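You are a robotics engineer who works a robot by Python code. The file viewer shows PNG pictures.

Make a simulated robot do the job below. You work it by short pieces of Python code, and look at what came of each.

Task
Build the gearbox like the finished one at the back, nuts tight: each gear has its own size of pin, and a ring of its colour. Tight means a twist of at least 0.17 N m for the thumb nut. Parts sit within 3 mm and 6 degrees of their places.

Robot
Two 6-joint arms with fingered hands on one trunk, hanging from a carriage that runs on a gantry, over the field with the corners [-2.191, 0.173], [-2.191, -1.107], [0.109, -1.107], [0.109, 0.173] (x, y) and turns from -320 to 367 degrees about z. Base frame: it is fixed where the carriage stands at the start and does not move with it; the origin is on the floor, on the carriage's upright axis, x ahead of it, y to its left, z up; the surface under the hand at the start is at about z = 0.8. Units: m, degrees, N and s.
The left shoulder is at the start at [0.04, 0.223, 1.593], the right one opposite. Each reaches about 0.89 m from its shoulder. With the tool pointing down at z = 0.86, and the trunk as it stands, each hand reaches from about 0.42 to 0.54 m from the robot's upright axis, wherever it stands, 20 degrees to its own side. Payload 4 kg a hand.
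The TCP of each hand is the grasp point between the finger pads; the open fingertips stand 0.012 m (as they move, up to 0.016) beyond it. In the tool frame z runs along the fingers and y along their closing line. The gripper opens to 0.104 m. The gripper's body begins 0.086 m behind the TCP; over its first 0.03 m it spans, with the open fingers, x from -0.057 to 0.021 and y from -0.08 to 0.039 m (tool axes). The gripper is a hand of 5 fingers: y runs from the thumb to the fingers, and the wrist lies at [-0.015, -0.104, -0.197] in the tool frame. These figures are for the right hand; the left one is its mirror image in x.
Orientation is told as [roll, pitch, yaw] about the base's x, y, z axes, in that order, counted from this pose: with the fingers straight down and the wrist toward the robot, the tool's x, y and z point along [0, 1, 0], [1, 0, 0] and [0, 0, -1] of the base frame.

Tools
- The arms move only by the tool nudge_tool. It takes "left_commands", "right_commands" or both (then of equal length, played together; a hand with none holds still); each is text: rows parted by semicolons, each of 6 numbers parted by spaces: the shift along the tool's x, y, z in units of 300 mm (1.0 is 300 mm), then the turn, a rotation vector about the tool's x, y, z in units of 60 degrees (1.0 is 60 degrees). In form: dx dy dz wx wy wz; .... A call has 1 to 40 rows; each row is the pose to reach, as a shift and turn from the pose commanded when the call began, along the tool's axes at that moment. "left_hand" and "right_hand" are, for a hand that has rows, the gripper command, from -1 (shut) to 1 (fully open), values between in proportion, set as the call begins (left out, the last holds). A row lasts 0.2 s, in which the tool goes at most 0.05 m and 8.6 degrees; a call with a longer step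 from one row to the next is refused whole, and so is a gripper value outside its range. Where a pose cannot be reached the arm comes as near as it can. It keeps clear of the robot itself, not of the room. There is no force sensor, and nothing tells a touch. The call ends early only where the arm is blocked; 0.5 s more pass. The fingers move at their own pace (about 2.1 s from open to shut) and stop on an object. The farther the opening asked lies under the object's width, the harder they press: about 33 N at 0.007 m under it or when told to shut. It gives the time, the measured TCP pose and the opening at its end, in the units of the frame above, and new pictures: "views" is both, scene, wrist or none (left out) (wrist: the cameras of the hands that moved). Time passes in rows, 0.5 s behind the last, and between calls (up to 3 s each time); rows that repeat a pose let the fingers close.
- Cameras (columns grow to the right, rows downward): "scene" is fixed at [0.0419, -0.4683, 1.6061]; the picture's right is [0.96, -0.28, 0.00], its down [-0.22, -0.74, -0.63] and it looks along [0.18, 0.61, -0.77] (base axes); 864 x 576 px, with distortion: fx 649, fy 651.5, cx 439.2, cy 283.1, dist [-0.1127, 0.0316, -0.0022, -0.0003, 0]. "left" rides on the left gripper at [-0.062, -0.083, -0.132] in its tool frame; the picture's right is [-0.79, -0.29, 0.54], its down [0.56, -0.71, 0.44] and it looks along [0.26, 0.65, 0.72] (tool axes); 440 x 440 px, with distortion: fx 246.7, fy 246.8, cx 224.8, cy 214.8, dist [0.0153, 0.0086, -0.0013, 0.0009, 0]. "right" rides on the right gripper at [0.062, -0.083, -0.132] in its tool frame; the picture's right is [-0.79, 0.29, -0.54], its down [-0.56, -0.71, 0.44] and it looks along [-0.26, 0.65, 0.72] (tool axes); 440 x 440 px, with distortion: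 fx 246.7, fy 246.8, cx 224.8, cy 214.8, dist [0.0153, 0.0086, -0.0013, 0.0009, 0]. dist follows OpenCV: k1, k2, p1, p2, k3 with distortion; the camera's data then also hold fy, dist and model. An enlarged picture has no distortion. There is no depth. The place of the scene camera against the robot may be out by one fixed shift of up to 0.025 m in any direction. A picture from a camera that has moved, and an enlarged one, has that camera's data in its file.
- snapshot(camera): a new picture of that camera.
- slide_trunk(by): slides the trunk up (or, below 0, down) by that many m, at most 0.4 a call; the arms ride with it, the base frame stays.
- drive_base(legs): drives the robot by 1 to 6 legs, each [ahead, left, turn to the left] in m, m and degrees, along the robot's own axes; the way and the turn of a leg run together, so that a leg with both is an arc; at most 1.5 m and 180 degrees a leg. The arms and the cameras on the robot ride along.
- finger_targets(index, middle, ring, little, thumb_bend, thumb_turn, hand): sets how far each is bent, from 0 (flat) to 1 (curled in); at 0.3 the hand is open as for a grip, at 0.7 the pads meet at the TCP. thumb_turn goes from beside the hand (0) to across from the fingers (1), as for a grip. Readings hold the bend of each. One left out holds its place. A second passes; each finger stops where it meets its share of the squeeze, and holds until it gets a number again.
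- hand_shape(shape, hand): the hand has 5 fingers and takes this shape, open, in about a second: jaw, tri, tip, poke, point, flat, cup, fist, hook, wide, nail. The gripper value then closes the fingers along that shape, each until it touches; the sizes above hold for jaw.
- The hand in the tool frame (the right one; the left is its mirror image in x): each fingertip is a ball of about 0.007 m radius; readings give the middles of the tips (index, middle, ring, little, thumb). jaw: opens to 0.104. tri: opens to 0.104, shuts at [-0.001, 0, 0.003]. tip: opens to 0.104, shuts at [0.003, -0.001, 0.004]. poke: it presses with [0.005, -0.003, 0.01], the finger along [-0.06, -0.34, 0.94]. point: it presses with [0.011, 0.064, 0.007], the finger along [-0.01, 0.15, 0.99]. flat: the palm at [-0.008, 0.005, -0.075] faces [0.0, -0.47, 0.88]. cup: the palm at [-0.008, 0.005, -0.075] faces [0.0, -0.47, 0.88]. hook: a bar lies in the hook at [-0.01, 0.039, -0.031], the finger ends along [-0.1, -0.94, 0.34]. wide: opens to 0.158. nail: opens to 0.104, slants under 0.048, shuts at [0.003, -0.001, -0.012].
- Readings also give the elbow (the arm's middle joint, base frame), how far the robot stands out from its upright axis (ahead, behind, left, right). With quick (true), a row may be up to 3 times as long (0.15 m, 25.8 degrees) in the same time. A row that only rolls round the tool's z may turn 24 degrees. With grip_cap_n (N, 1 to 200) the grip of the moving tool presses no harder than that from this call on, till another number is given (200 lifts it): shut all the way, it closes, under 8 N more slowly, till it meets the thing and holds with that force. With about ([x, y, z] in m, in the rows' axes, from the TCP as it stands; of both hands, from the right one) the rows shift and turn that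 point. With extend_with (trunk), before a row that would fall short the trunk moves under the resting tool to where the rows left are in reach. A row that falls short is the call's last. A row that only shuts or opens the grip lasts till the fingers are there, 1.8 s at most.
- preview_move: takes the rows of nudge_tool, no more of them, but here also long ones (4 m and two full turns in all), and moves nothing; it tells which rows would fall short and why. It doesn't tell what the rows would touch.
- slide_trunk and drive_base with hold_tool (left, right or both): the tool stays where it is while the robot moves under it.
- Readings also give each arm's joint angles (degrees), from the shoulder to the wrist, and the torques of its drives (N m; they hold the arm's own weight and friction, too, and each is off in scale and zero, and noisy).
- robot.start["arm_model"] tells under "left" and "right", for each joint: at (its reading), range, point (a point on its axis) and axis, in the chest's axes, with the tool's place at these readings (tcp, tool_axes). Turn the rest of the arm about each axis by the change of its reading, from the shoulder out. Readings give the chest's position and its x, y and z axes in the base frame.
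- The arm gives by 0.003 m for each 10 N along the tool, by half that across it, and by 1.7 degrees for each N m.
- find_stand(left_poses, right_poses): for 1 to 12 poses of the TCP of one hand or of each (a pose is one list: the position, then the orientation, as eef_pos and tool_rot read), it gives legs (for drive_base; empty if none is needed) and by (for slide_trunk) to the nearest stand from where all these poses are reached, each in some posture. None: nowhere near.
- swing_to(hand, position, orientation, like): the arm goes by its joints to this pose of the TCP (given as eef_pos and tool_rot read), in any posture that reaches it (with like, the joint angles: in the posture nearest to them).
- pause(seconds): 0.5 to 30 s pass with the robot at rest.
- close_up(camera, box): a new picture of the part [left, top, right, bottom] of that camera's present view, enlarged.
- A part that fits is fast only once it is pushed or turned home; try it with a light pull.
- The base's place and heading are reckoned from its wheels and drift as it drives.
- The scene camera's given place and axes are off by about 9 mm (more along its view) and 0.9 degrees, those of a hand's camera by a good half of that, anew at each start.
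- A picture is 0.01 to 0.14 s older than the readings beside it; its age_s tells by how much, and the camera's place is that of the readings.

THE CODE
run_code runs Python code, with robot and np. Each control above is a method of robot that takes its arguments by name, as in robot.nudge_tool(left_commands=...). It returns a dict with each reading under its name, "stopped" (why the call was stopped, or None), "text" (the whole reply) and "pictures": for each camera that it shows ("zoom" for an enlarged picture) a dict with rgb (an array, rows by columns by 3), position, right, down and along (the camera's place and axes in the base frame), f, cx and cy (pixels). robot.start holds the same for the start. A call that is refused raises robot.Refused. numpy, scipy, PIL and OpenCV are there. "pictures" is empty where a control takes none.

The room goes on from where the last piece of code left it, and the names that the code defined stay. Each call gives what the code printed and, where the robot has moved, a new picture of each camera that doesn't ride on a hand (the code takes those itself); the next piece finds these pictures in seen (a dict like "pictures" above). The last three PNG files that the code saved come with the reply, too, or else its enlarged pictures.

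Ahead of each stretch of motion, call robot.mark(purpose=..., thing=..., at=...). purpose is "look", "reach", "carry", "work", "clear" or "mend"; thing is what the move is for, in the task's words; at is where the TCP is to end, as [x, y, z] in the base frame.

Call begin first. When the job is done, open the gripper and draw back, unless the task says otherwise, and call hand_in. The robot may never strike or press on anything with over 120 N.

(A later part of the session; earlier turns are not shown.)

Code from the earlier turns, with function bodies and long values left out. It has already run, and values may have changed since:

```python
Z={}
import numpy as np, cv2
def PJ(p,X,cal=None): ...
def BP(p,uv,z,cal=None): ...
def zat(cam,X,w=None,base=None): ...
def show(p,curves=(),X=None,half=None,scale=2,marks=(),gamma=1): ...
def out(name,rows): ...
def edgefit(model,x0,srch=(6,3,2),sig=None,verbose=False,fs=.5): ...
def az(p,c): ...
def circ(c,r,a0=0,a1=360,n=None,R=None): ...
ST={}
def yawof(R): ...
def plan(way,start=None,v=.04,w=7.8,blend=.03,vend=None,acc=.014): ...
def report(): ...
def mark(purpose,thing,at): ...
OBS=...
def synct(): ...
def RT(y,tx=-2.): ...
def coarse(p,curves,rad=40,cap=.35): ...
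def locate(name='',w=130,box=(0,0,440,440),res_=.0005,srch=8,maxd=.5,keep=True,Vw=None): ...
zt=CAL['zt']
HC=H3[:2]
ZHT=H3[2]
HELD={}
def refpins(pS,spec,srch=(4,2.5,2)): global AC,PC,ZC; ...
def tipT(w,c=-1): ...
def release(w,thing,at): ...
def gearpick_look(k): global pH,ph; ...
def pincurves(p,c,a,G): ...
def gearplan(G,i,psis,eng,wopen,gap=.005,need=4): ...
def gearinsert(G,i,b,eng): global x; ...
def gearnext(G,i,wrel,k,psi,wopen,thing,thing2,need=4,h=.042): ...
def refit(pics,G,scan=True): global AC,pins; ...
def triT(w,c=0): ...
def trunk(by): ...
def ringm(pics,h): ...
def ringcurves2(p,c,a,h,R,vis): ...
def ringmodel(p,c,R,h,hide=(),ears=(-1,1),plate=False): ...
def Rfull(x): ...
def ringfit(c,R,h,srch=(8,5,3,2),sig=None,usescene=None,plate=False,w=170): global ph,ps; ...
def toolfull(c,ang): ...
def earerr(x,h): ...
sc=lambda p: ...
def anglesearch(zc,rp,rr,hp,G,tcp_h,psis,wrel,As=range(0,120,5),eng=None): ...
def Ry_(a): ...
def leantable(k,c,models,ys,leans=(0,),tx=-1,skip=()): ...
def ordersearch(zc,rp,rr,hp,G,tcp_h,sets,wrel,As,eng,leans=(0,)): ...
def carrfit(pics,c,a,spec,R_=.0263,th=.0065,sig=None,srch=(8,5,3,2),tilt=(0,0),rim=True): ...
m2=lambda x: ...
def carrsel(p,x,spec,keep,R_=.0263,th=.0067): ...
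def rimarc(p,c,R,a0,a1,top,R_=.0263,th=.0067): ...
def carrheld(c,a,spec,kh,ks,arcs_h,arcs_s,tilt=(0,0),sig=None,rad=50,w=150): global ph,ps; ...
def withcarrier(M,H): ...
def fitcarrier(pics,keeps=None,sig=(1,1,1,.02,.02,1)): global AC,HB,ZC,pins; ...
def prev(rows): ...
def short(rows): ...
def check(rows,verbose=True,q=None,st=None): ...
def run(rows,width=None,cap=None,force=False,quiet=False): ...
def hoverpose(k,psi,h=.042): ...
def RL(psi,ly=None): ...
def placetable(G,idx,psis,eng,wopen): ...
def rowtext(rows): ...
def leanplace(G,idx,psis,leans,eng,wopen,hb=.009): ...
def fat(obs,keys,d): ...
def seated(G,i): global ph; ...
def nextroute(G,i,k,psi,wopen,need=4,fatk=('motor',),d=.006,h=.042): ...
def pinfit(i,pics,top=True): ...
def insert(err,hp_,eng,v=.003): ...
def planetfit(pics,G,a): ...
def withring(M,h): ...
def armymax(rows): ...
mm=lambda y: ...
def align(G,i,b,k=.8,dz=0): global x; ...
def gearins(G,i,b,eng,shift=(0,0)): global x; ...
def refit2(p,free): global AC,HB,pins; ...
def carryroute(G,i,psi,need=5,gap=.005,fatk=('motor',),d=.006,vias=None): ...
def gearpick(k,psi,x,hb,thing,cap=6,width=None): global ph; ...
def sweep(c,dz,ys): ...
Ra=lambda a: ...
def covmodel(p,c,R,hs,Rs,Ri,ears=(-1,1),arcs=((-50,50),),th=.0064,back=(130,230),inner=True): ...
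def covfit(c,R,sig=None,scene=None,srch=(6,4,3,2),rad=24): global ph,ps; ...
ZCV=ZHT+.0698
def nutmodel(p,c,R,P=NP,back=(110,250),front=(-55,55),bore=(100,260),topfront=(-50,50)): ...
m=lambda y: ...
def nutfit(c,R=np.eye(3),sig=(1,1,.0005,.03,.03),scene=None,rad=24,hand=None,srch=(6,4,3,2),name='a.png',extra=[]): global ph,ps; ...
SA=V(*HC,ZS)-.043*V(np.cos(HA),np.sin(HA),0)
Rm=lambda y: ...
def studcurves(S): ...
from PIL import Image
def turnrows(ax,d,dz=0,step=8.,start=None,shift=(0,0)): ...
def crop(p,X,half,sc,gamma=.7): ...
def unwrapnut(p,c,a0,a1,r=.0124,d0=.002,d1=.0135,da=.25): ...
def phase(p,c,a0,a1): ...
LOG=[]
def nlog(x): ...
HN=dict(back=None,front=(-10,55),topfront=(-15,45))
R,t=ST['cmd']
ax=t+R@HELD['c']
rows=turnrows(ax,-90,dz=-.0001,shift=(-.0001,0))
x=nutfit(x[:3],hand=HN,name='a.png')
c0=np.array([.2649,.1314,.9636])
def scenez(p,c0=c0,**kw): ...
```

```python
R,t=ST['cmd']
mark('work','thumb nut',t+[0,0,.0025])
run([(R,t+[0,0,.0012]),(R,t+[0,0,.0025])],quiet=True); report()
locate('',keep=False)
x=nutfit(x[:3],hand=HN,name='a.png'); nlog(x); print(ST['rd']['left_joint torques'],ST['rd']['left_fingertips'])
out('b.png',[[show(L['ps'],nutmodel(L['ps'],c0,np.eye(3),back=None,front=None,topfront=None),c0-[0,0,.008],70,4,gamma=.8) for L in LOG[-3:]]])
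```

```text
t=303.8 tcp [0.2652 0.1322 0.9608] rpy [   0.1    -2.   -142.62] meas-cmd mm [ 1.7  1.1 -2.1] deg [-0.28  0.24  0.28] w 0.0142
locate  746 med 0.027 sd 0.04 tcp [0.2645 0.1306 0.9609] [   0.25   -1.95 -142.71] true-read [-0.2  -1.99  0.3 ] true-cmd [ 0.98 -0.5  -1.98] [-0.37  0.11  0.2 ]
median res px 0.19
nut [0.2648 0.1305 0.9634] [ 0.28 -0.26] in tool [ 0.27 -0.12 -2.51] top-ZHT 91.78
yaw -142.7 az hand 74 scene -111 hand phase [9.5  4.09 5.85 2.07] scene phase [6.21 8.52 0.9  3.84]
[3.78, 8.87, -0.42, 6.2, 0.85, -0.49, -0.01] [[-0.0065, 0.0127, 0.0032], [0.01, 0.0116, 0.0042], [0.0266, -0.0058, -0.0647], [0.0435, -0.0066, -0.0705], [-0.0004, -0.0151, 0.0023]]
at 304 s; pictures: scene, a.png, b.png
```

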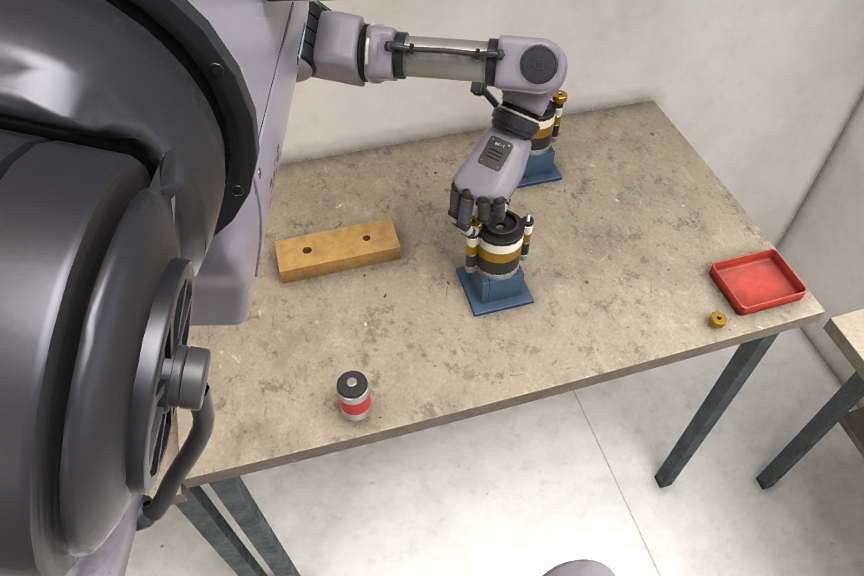

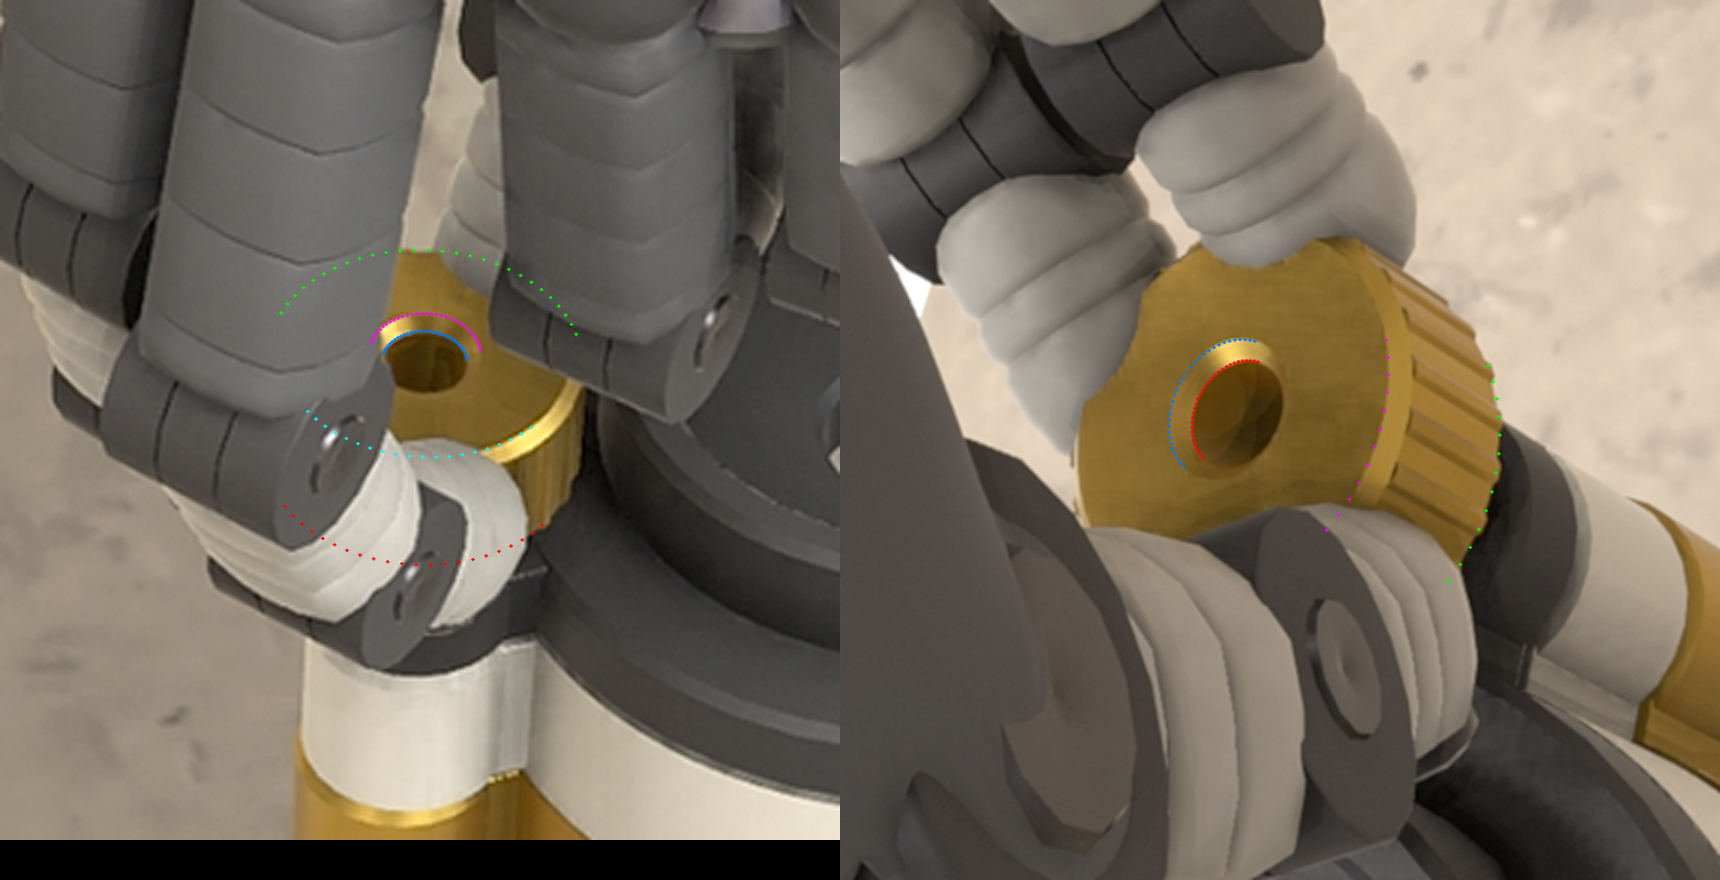

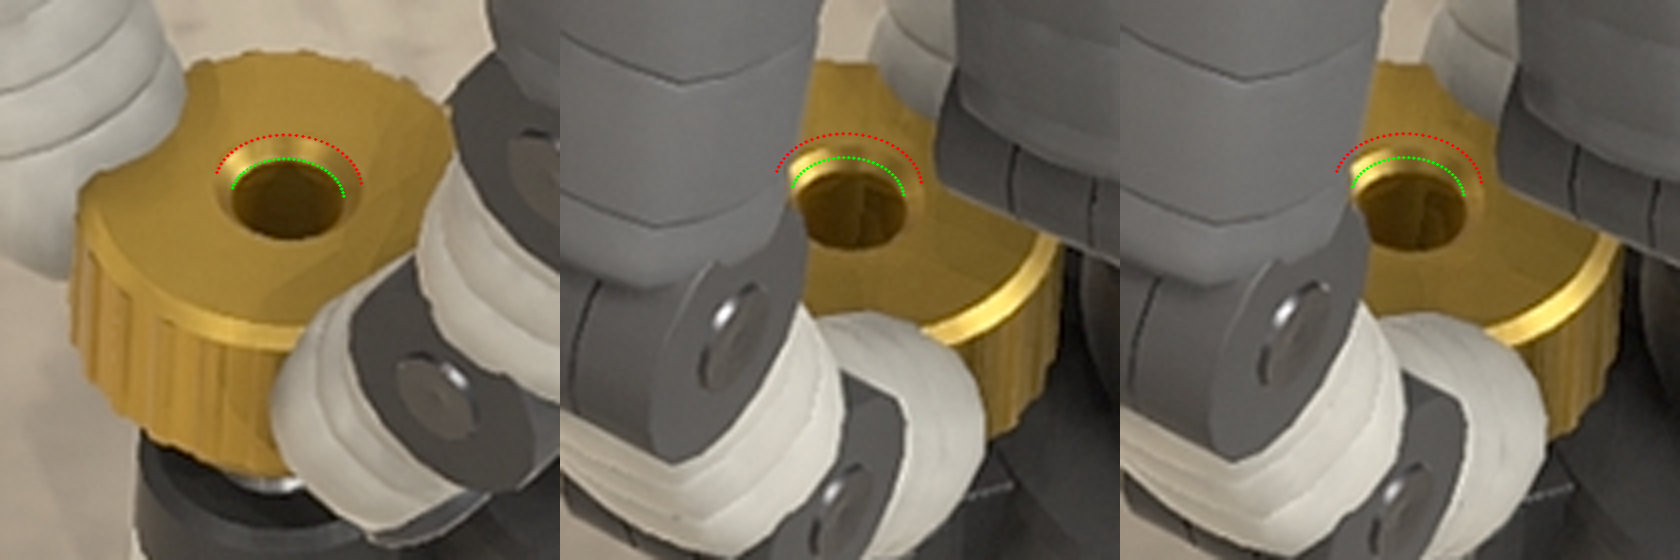

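```python
R,t=ST['cmd']; cN=np.array([.2648,.1312,ZHT+.0917])
OBS_bak=dict(OBS); print(OBS['studA'],OBS['socket'])
top=np.r_[cN[:2],cN[2]+.0165]
rows=[(R,t),(R,t),(R,t+[0,0,.003]),(R,t+[0,0,.008])]+plan([(top,RT(-130)),(top,RT(-60)),(top,RT(10))],start=(R,t+[0,0,.008]),w=8.3)
print(len(rows),[ (round(yawof(r)),round(p[2],4)) for r,p in rows])
mark('clear','thumb nut',top)
run(rows,width=.044,cap=200)
locate('',keep=False); print(ST['rd']['left_fingertips'])
x=nutfit(cN,hand=HN,scene=dict(back=(130,230),front=(-50,50),topfront=(-50,50)),name='a.png'); nlog(x)
```

```text
(array([0.265 , 0.1314]), 0.004, np.float64(0.9552109939933442)) (array([0.3077, 0.1311]), 0.026, np.float64(0.9513999285177934))
25 [(-143, np.float64(0.9629)), (-143, np.float64(0.9629)), (-143, np.float64(0.9659)), (-143, np.float64(0.9709)), (-141, np.float64(0.9723)), (-136, np.float64(0.9757)), (-128, np.float64(0.9792)), (-120, np.float64(0.9798)), (-112, np.float64(0.9798)), (-103, np.float64(0.9798)), (-95, np.float64(0.9798)), (-87, np.float64(0.9798)), (-79, np.float64(0.9798)), (-70, np.float64(0.9798)), (-62, np.float64(0.9798)), (-54, np.float64(0.9798)), (-45, np.float64(0.9798)), (-37, np.float64(0.9798)), (-29, np.float64(0.9798)), (-21, np.float64(0.9798)), (-12, np.float64(0.9798)), (-4, np.float64(0.9798)), (3, np.float64(0.9798)), (8, np.float64(0.9798)), (10, np.float64(0.9798))]
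rows 25 margin 7 sv 0.055 err 0.0000 maxdq 13 elbow zmin 1.21 ymax 0.38 [-47.  10. 125. -19. -46.  43.] clear (0.1, 'wrist-socket')
   shoulder min 10.3
t=310.5 tcp [0.2664 0.1319 0.979 ] rpy [ 0.1  -2.   10.28] meas-cmd mm [ 1.6  0.7 -0.8] deg [0.1  0.02 0.28] w 0.044
locate  783 med 0.032 sd 0.03 tcp [0.2663 0.1315 0.9793] [ 0.06 -2.02 10.22] true-read [-0.21  0.09  1.03] true-cmd [ 1.51  0.31 -0.49] [ 0.06 -0.01  0.22]
[[-0.0072, 0.0293, 0.0038], [0.0096, 0.0294, 0.0038], [0.0263, -0.0076, -0.0562], [0.0414, -0.0099, -0.0611], [-0.0004, -0.03, 0.0032]]
median res px 0.17
nut [0.2648 0.1305 0.9632] [-0.18 -0.1 ] in tool [-0.77 -2.27 16.02] top-ZHT 91.61
yaw 10.2 az hand -134 scene -111 hand phase [10.41  3.81  6.01  2.1 ] scene phase [11.44  2.79  4.96  1.37]
at 311 s; pictures: scene, a.png
```

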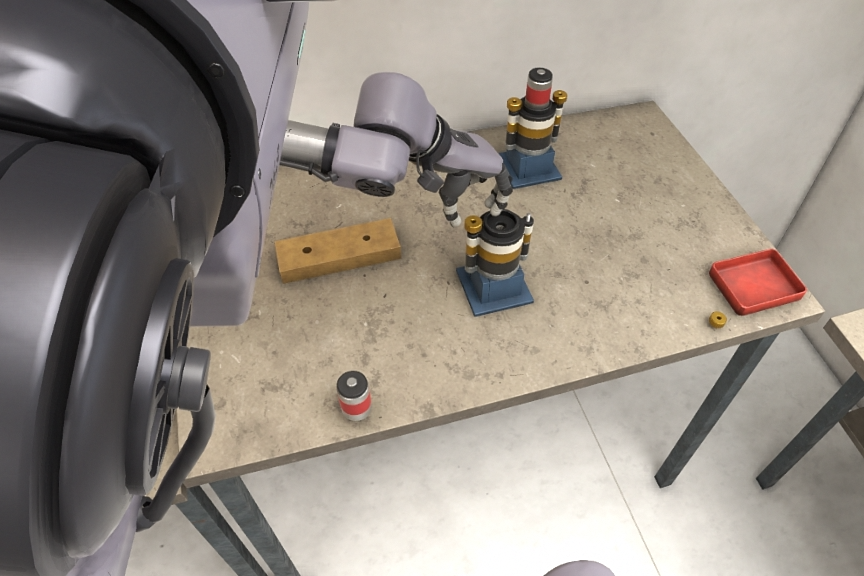

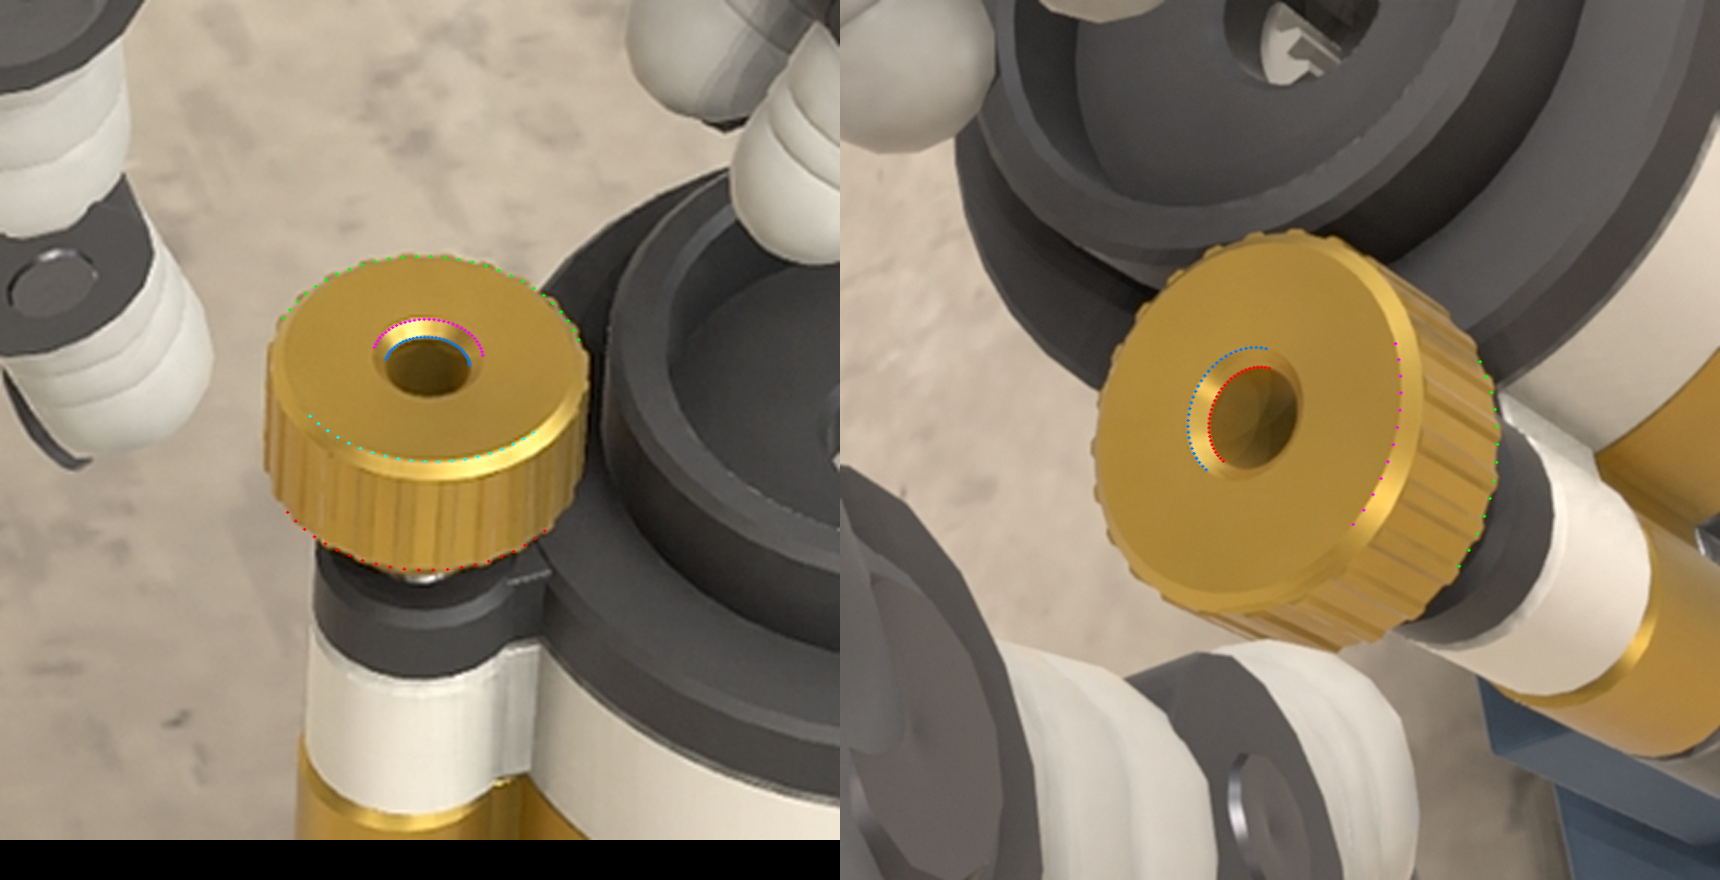

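```python
synct(); cN=x[:3].copy(); TB=np.array([-.0004,-.030,.0032]); CN=np.array([.2648,.1310])
def orbit(C,ztop,R,a0,turn,r=.0163,h=.0018,pitch=.001,step=30,lead=True,TB=TB):
    n=int(round(turn/step)); rows=[]
    for i in range(0 if lead else 1,n+1):
        a=np.radians(a0-i*step); rr=r+(max(0,1-i/3)*.005 if lead else 0)
        rows.append((R,np.r_[C+rr*np.array([np.cos(a),np.sin(a)]),ztop+h-pitch*i*step/360]-R@TB))
    return rows
R20=RT(18); orb=orbit(CN,cN[2],R20,170,780)
R,t=ST['cmd']; pre=[(RT(13),t+[.001,0,-.003]),(RT(17),(t+orb[0][1])/2+[0,0,-.002])]
rows=pre+orb; print(np.round([p for r,p in rows[:8]],4),len(rows))
mark('work','thumb nut',rows[-1][1])
run(rows)
locate('',keep=False); print(ST['rd']['left_fingertips'])
x=nutfit(cN-[0,0,.002],hand=dict(back=(150,210),front=(15,60),topfront=(15,60)),scene=dict(back=None,front=(-40,50),topfront=(-40,50)),name='a.png')
```

```text
[[0.2673 0.1315 0.9763]
 [0.2692 0.1379 0.9723]
 [0.2721 0.1443 0.9693]
 [0.278  0.1532 0.9692]
 [0.2869 0.1575 0.9691]
 [0.2959 0.1567 0.969 ]
 [0.3036 0.1531 0.9689]
 [0.3084 0.1462 0.9688]] 29
rows 29 margin 20 sv 0.098 err 0.0000 maxdq 5 elbow zmin 1.21 ymax 0.19 [-43.  14. 120. -21. -49.  55.] clear (0.101, 'wrist-studA')
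   shoulder min 5.4
t=316.8 tcp [0.2873 0.1565 0.9668] rpy [-0.1  -1.8  17.98] meas-cmd mm [-0.2  0.6 -0.3] deg [-0.16  0.16 -0.03] w 0.0442
locate  788 med 0.034 sd 0.03 tcp [0.2869 0.1567 0.9671] [-0.03 -1.94 18.05] true-read [-0.16  0.01 -1.59] true-cmd [-0.59  0.73  0.01] [-0.04  0.05  0.05]
[[-0.0072, 0.0293, 0.0038], [0.0096, 0.0294, 0.0038], [0.0263, -0.0076, -0.0562], [0.0414, -0.0099, -0.0611], [0.0005, -0.031, 0.0026]]
median res px 0.14
nut [0.2648 0.1305 0.9628] [-0.23 -0.36] in tool [-18.06 -29.24   3.3 ] top-ZHT 91.22
at 317 s; pictures: scene, a.png
```

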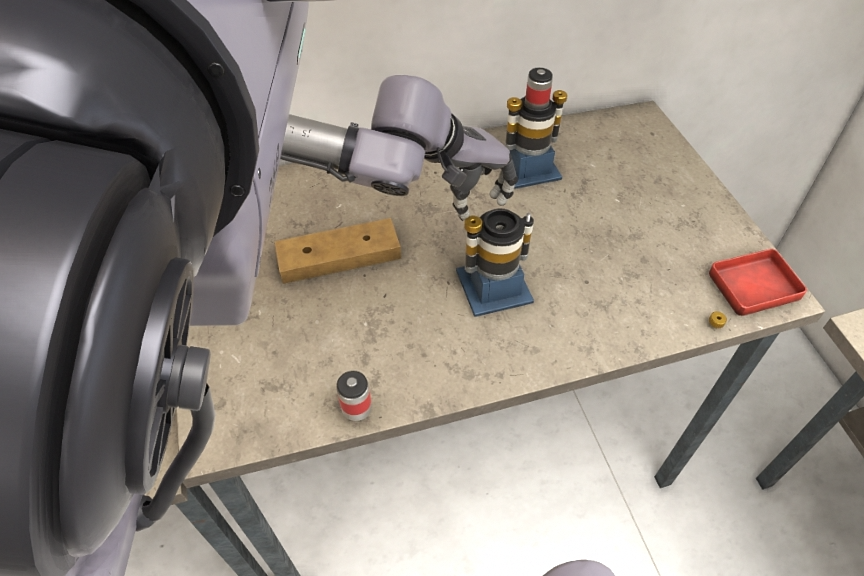

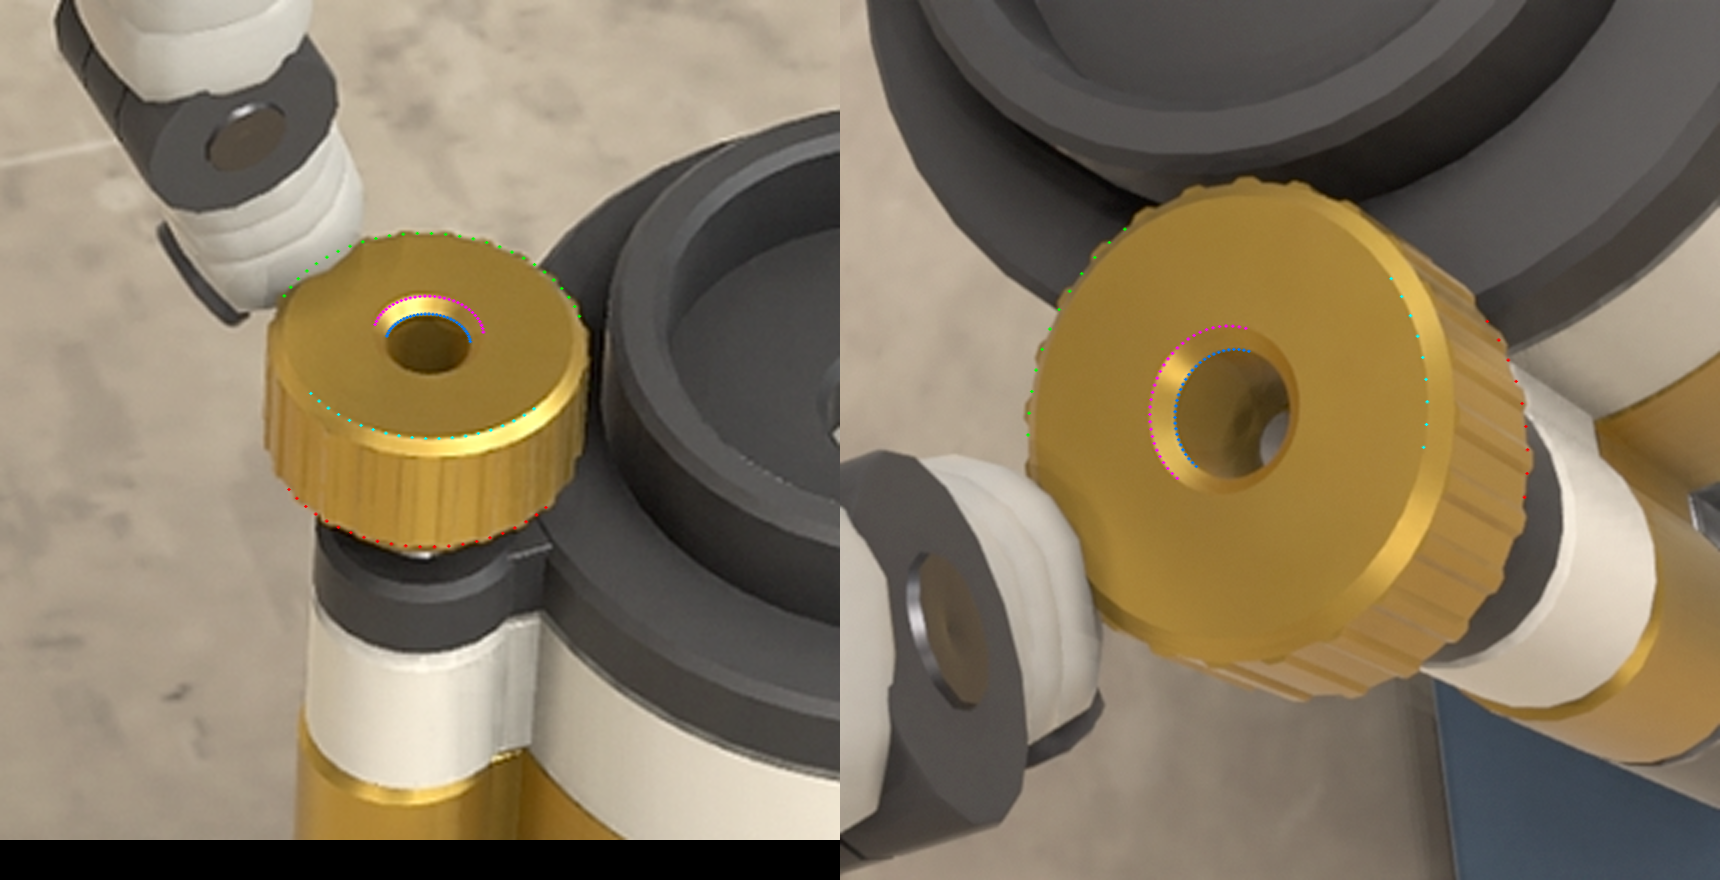

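```python
cN=x[:3].copy(); CN=np.array([.2648,.1306]); zs=cN[2]
orb=orbit(CN,zs,R20,110,360,r=.0133,h=.0008,lead=False,pitch=.0007)
orb[0]=(R20,(orb[0][1]+orbit(CN,zs,R20,110,360,r=.0150,h=.0008,lead=False,pitch=.0007)[0][1])/2)
mark('work','thumb nut',orb[-1][1])
run(orb,quiet=True); report()
locate('',keep=False); print(ST['rd']['left_fingertips'],ST['rd']['left_joint torques'])
HO=dict(back=(150,210),front=(15,60),topfront=(15,60)); SO=dict(back=None,front=(-40,50),topfront=(-40,50))
x=nutfit(cN-[0,0,.0007],hand=HO,scene=SO,name='a.png')
```

```text
t=319.7 tcp [0.2876 0.1532 0.9674] rpy [ 0.   -1.7  17.98] meas-cmd mm [-1.   0.5  0.2] deg [-0.09  0.29 -0.02] w 0.0452
locate  806 med 0.032 sd 0.03 tcp [0.2873 0.1535 0.9674] [ 0.04 -1.87 18.  ] true-read [ 0.98 -0.64  0.47] true-cmd [-1.23  0.79  0.25] [-0.    0.14  0.01]
[[-0.0072, 0.0293, 0.0038], [0.0096, 0.0294, 0.0038], [0.0263, -0.0076, -0.0562], [0.0414, -0.0099, -0.0611], [0.0028, -0.0321, 0.003]] [-1.91, 4.25, -0.35, 6.54, -1.31, 0.94, 0.07]
median res px 0.17
nut [0.2648 0.1305 0.9625] [-0.14 -0.27] in tool [-14.96 -28.62   4.  ] top-ZHT 90.88
at 320 s; pictures: scene, a.png
```

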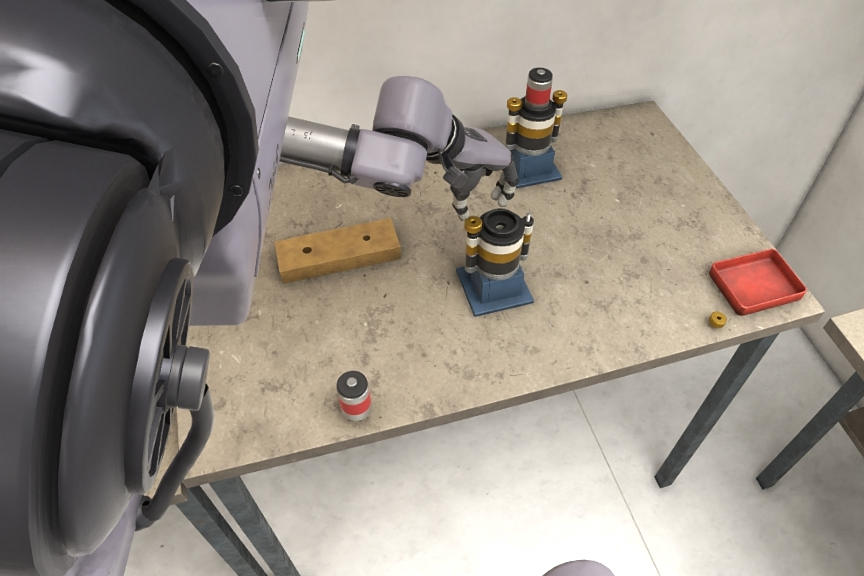

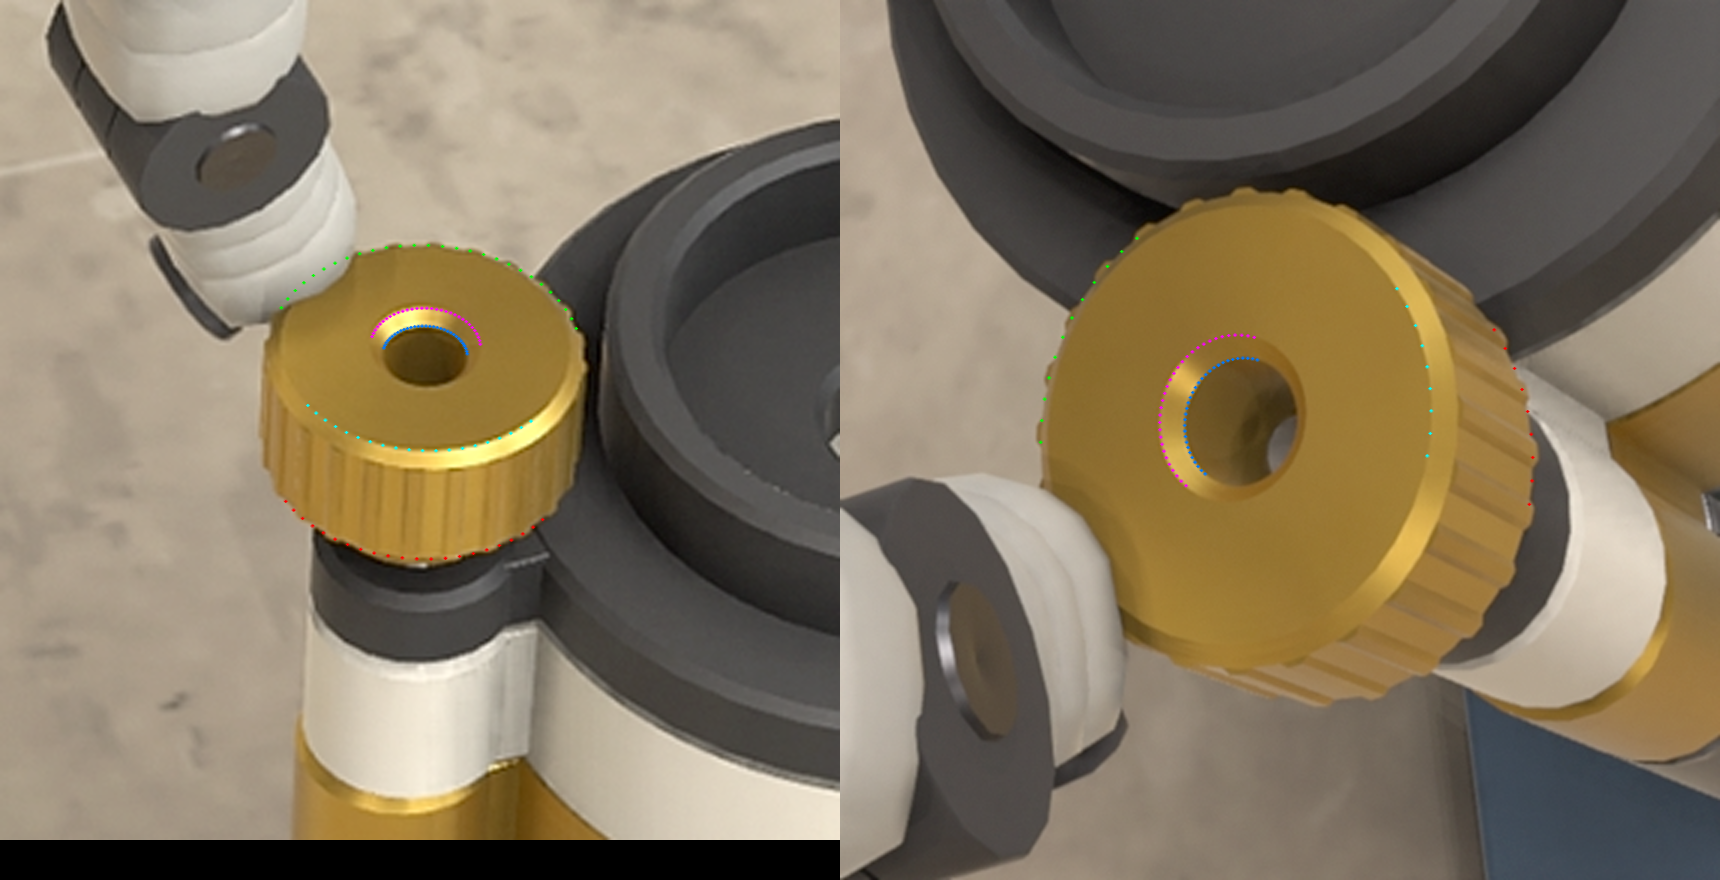

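```python
cN=x[:3].copy(); zs=cN[2]
orb=orbit(CN,zs,R20,110,360,r=.0126,h=.0003,lead=False,pitch=.0007,step=15)
mark('work','thumb nut',orb[-1][1])
run(orb,quiet=True); report()
locate('',keep=False); print(ST['rd']['left_fingertips'],ST['rd']['left_joint torques'])
x=nutfit(cN-[0,0,.0007],hand=HO,scene=SO,name='a.png')
```

```text
t=325.0 tcp [0.2871 0.1536 0.9674] rpy [ 0.2  -1.7  17.88] meas-cmd mm [-1.7  1.5  1.1] deg [ 0.1   0.35 -0.12] w 0.0398
locate  847 med 0.032 sd 0.03 tcp [0.287  0.1542 0.9675] [ 0.22 -1.87 17.88] true-read [ 0.88 -0.41  0.36] true-cmd [-1.8   2.11  1.18] [ 0.17  0.2  -0.12]
[[-0.0072, 0.0293, 0.0038], [0.0096, 0.0294, 0.0038], [0.0263, -0.0076, -0.0562], [0.0414, -0.0099, -0.0611], [0.0033, -0.0254, 0.0026]] [-1.16, 3.49, -0.4, 6.69, -0.85, 1.2, 0.2]
median res px 0.15
nut [0.2648 0.1312 0.9614] [-0.07 -0.37] in tool [-15.06 -28.3    5.15] top-ZHT 89.78
at 325 s; pictures: scene, a.png
```

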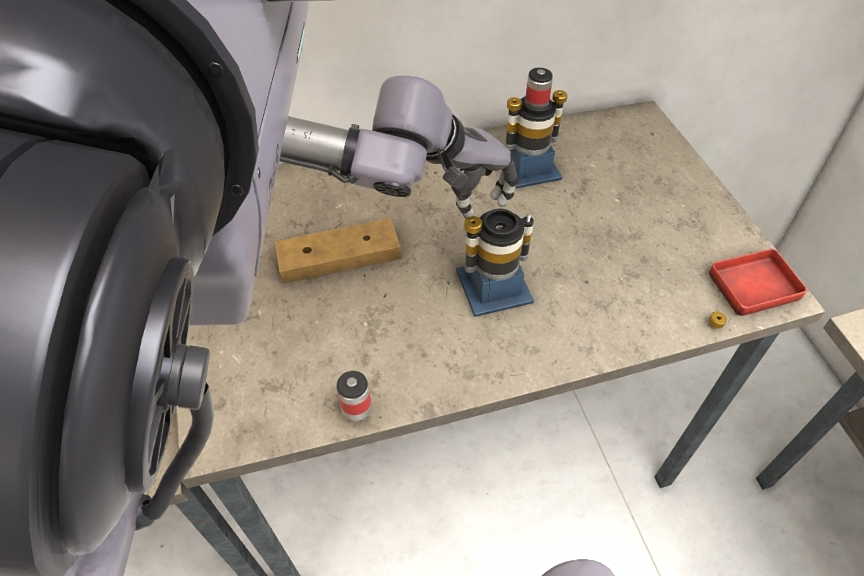

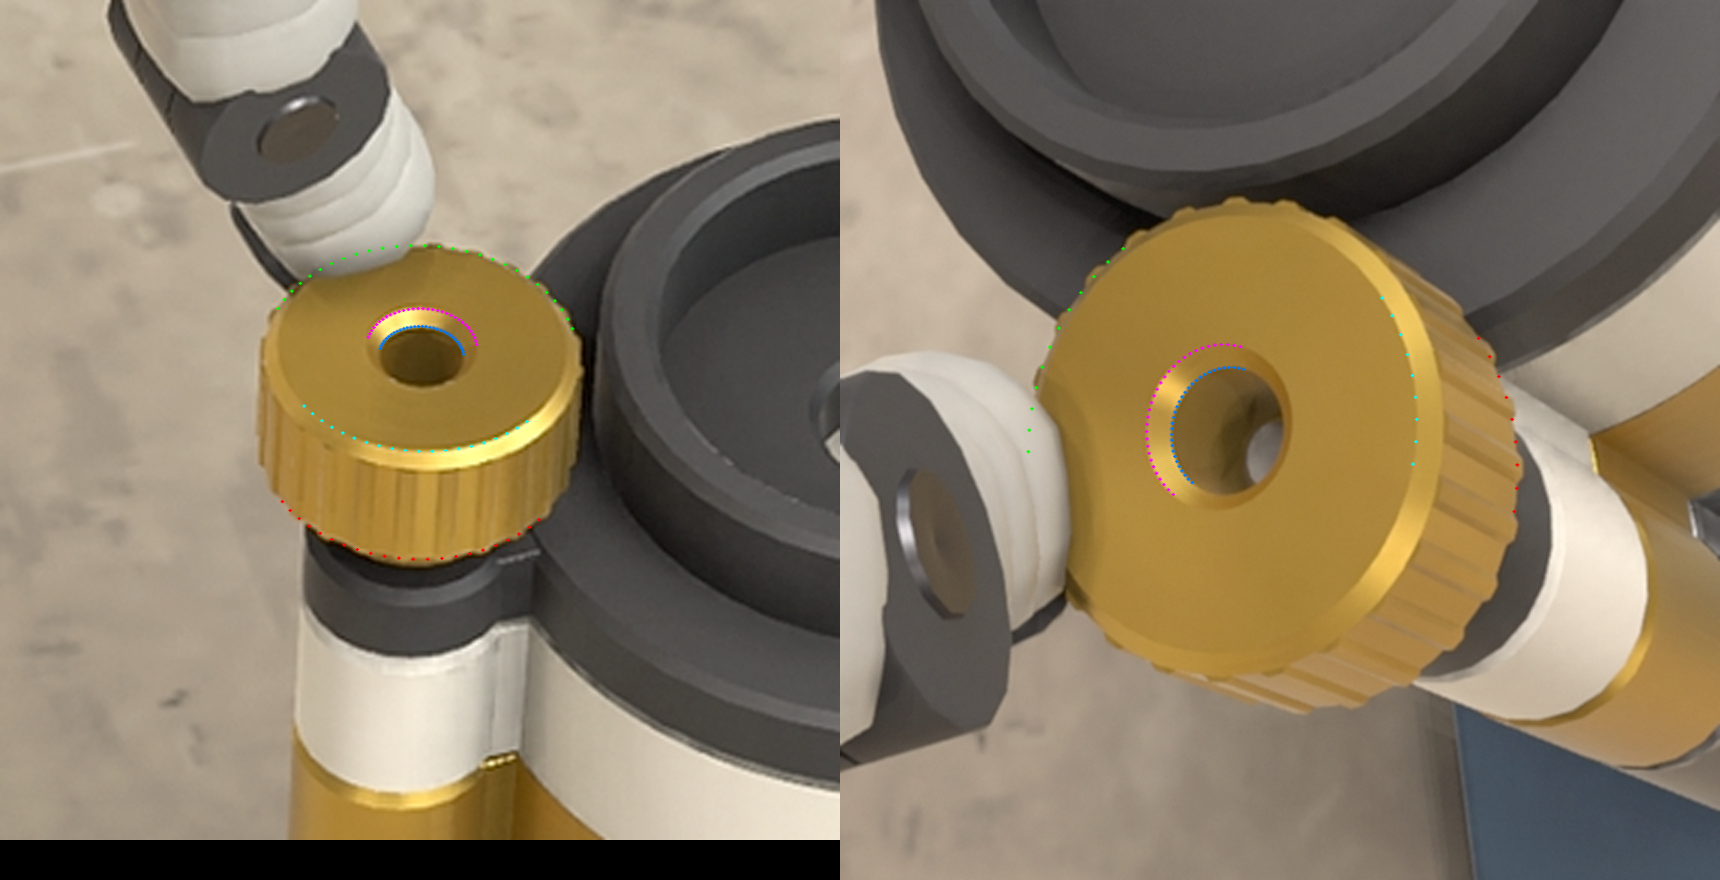

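```python
print(list(Z.keys()))
import cv2
k=[k for k in Z if 'hous' in k or k=='H']; print(k)
pH=zat('scene',np.r_[HC[:2],zt+.03])
def warp(p,q):
    # q resampled into p's pixel grid (same camera place)
    H,W=p['rgb'].shape[:2]; u,v=np.meshgrid(np.arange(W),np.arange(H))
    d=((u-p['cx'])/p['f'])[...,None]*np.array(p['right'])+((v-p['cy'])/p['f'])[...,None]*np.array(p['down'])+np.array(p['along'])
    z=d@np.array(q['along']); return cv2.remap(q['rgb'],(d@np.array(q['right'])/z*q['f']+q['cx']).astype(np.float32),(d@np.array(q['down'])/z*q['f']+q['cy']).astype(np.float32),cv2.INTER_LINEAR)
o=warp(pH,Z[k[0]]); a=pH['rgb']; print(a.shape)
g=lambda im:im.astype(float).mean(-1)
mix=np.stack([g(o),g(a),g(a)],-1).clip(0,255).astype(np.uint8)
Image.fromarray(np.hstack([o,mix])).save('a.png')
```

```text
['w1', 'w2', 'w3', 'g1', 'g2', 'g3', 'k1', 'k2', 'k3', 'k4', 'motor', 'cS', 'cM', 'cO', 'housing', 'ringG', 'ringW', 'ringK', 'cover', 'bearing', 'n1', 'n2']
['housing']
(576, 864, 3)
at 325 s; pictures: a.png
```

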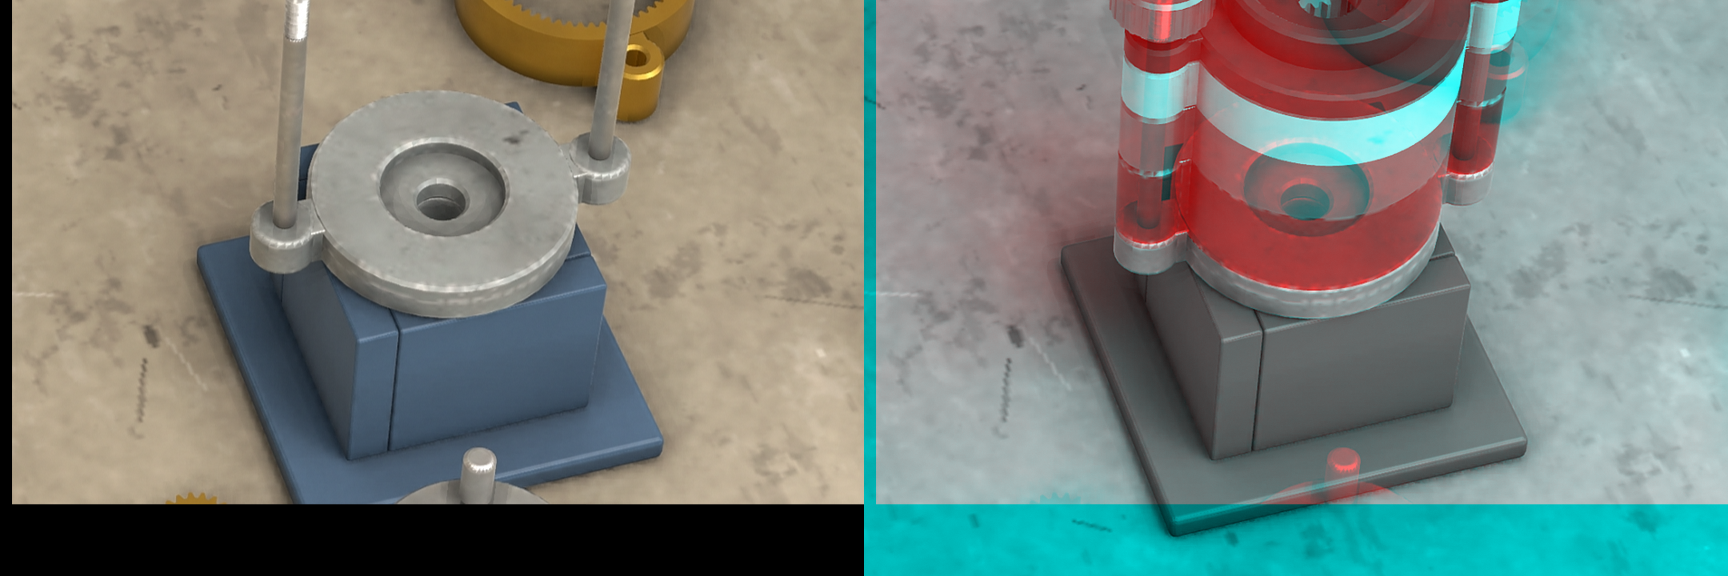

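```python
cN=x[:3].copy(); zs=cN[2]; CN=np.array([.2648,.1310]); TB2=np.array([-.0004,-.027,.003])
orb=orbit(CN,zs,R20,100,720-10,r=.0130,h=.0003,lead=False,pitch=.0009,step=15,TB=TB2)
print(np.round(ST['cmd'][1],4),np.round(orb[0][1],4),'ball z min',(orb[-1][1]+R20@TB2)[2]-ZCV)
orb=orb[:24]
mark('work','thumb nut',orb[-1][1])
run(orb,quiet=True); report()
locate('',keep=False); print(ST['rd']['left_fingertips'],ST['rd']['left_joint torques'])
HO=dict(back=(135,175),front=(15,60),topfront=(15,60))
x=nutfit(cN-[0,0,.001],hand=HO,scene=SO,name='a.png')
```

```text
[0.2888 0.1521 0.9663] [0.2914 0.1526 0.9656] ball z min 0.01851479753664187
t=330.5 tcp [0.286  0.1543 0.9627] rpy [ 0.1  -1.7  17.88] meas-cmd mm [-2.   1.8 -2. ] deg [ 0.    0.32 -0.12] w 0.043
locate  833 med 0.032 sd 0.03 tcp [0.2857 0.1548 0.9638] [ 0.25 -1.78 17.89] true-read [0.38 0.47 0.41] true-cmd [-2.3   2.27 -0.91] [ 0.17  0.28 -0.1 ]
[[-0.0072, 0.0293, 0.0038], [0.0096, 0.0294, 0.0038], [0.0263, -0.0076, -0.0562], [0.0414, -0.0099, -0.0611], [0.0024, -0.029, 0.003]] [-0.6, 4.04, -0.41, 6.91, -1.2, 1.35, 0.15]
median res px 0.16
nut [0.2644 0.1309 0.9612] [-0.2  -0.43] in tool [-16.21 -27.62   1.68] top-ZHT 89.59
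at 331 s; pictures: scene, a.png
```

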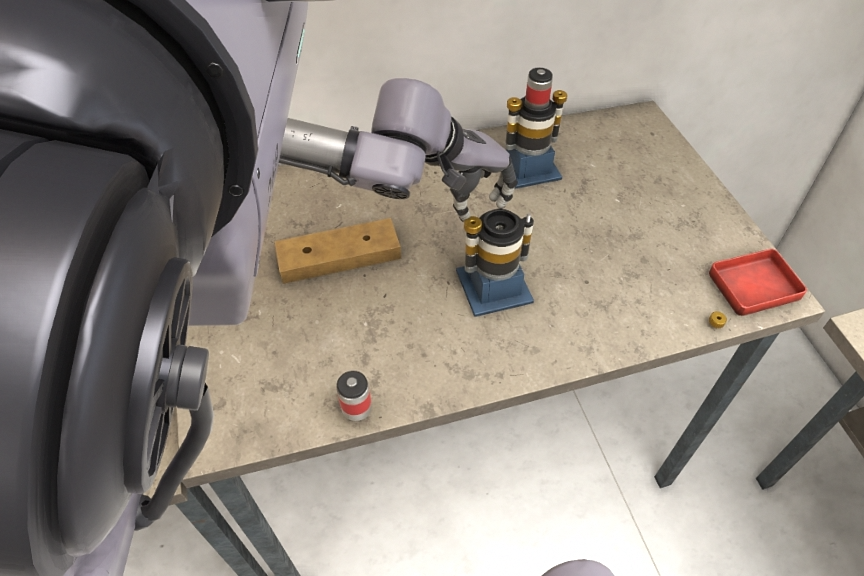

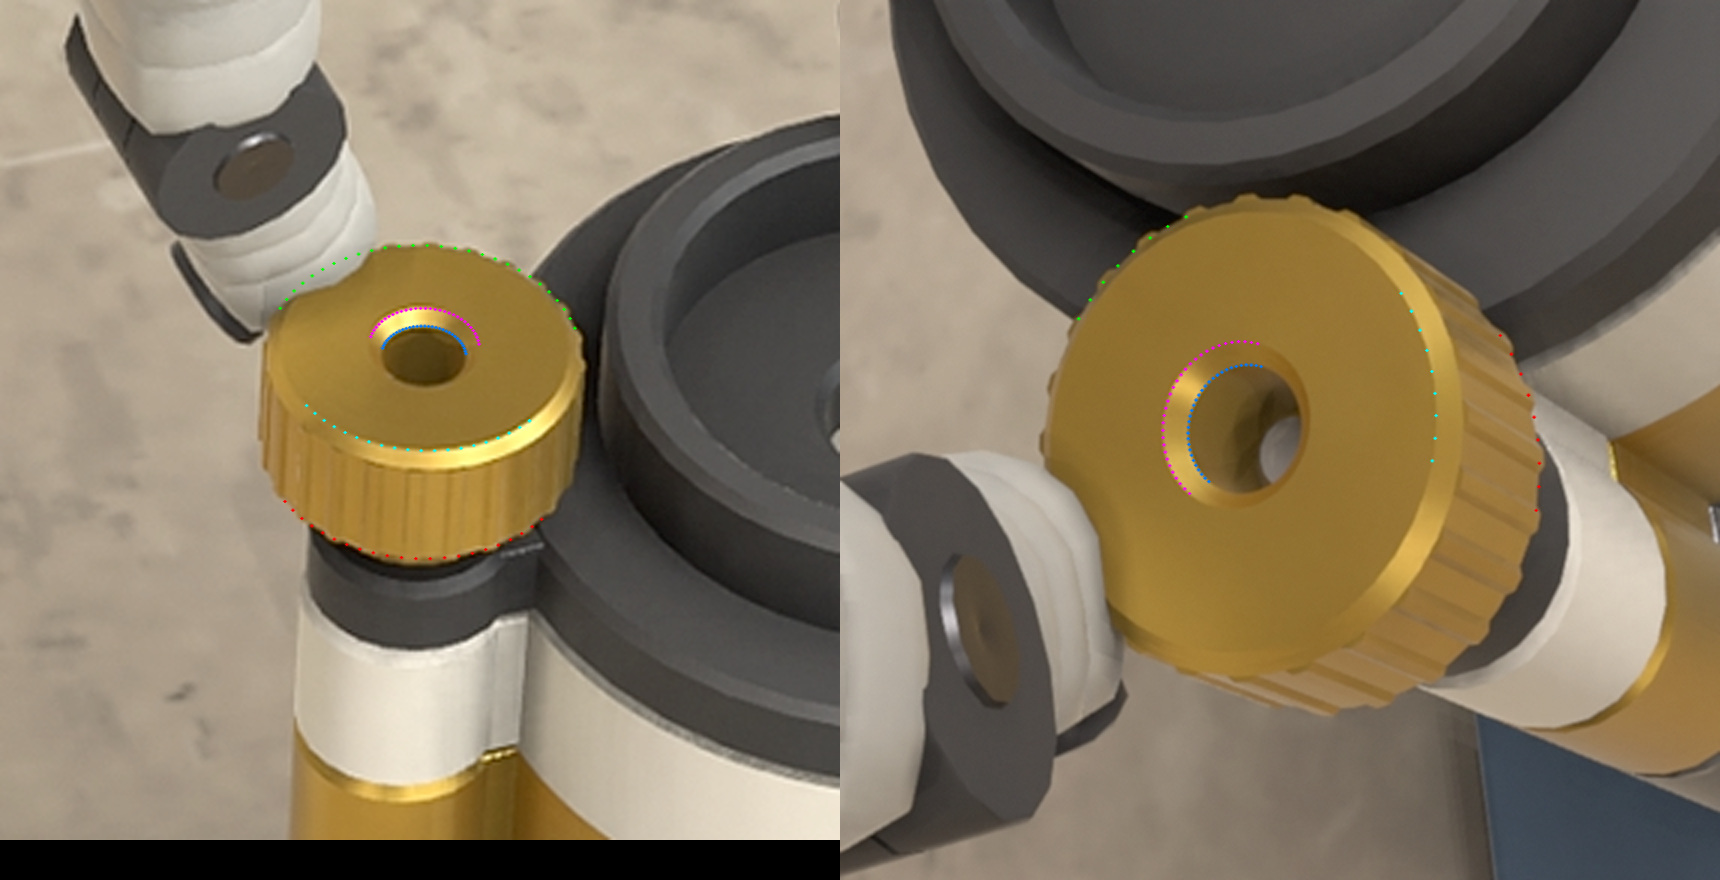

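```python
cN=x[:3].copy()
pr=zat('scene',np.array([.470-.043,.390,ZHT+.075])); pA=zat('scene',cN-[0,0,.018])
# reference nut A from the scene picture, at the assumed height
def fitscene(p,c,z):
    m=lambda x:[(p,q) for q in nutmodel(p,np.r_[x[:2],z],np.eye(3),back=(130,230),front=(-50,50),topfront=(-50,50))]
    c=BP(p,PJ(p,np.r_[c[:2],z])+coarse(p,[q for _,q in m(c)],60),z)
    return np.r_[edgefit(m,c[:2],srch=(5,3,2),sig=[1,1],verbose=True),z]
rA=fitscene(pr,np.array([.470-.043,.390]),ZHT+.0892); print(rA)
def under(p,c):
    A=az(p,c); return [circ(c-[0,0,d],r,A-50,A+50) for d,r in ((.018,.007),(.018,.0075),(.026,.0085))]
out('a.png',[[show(pr,[],rA-[0,0,.019],50,8,gamma=.55),show(pA,[],cN-[0,0,.019],72,5.5,gamma=.55)],[show(pr,under(pr,rA),rA-[0,0,.019],50,8,gamma=.55),show(pA,under(pA,cN),cN-[0,0,.019],72,5.5,gamma=.55)]])
```

```text
median res px 0.19
[0.4252 0.3899 0.9608]
at 331 s; pictures: a.png
```

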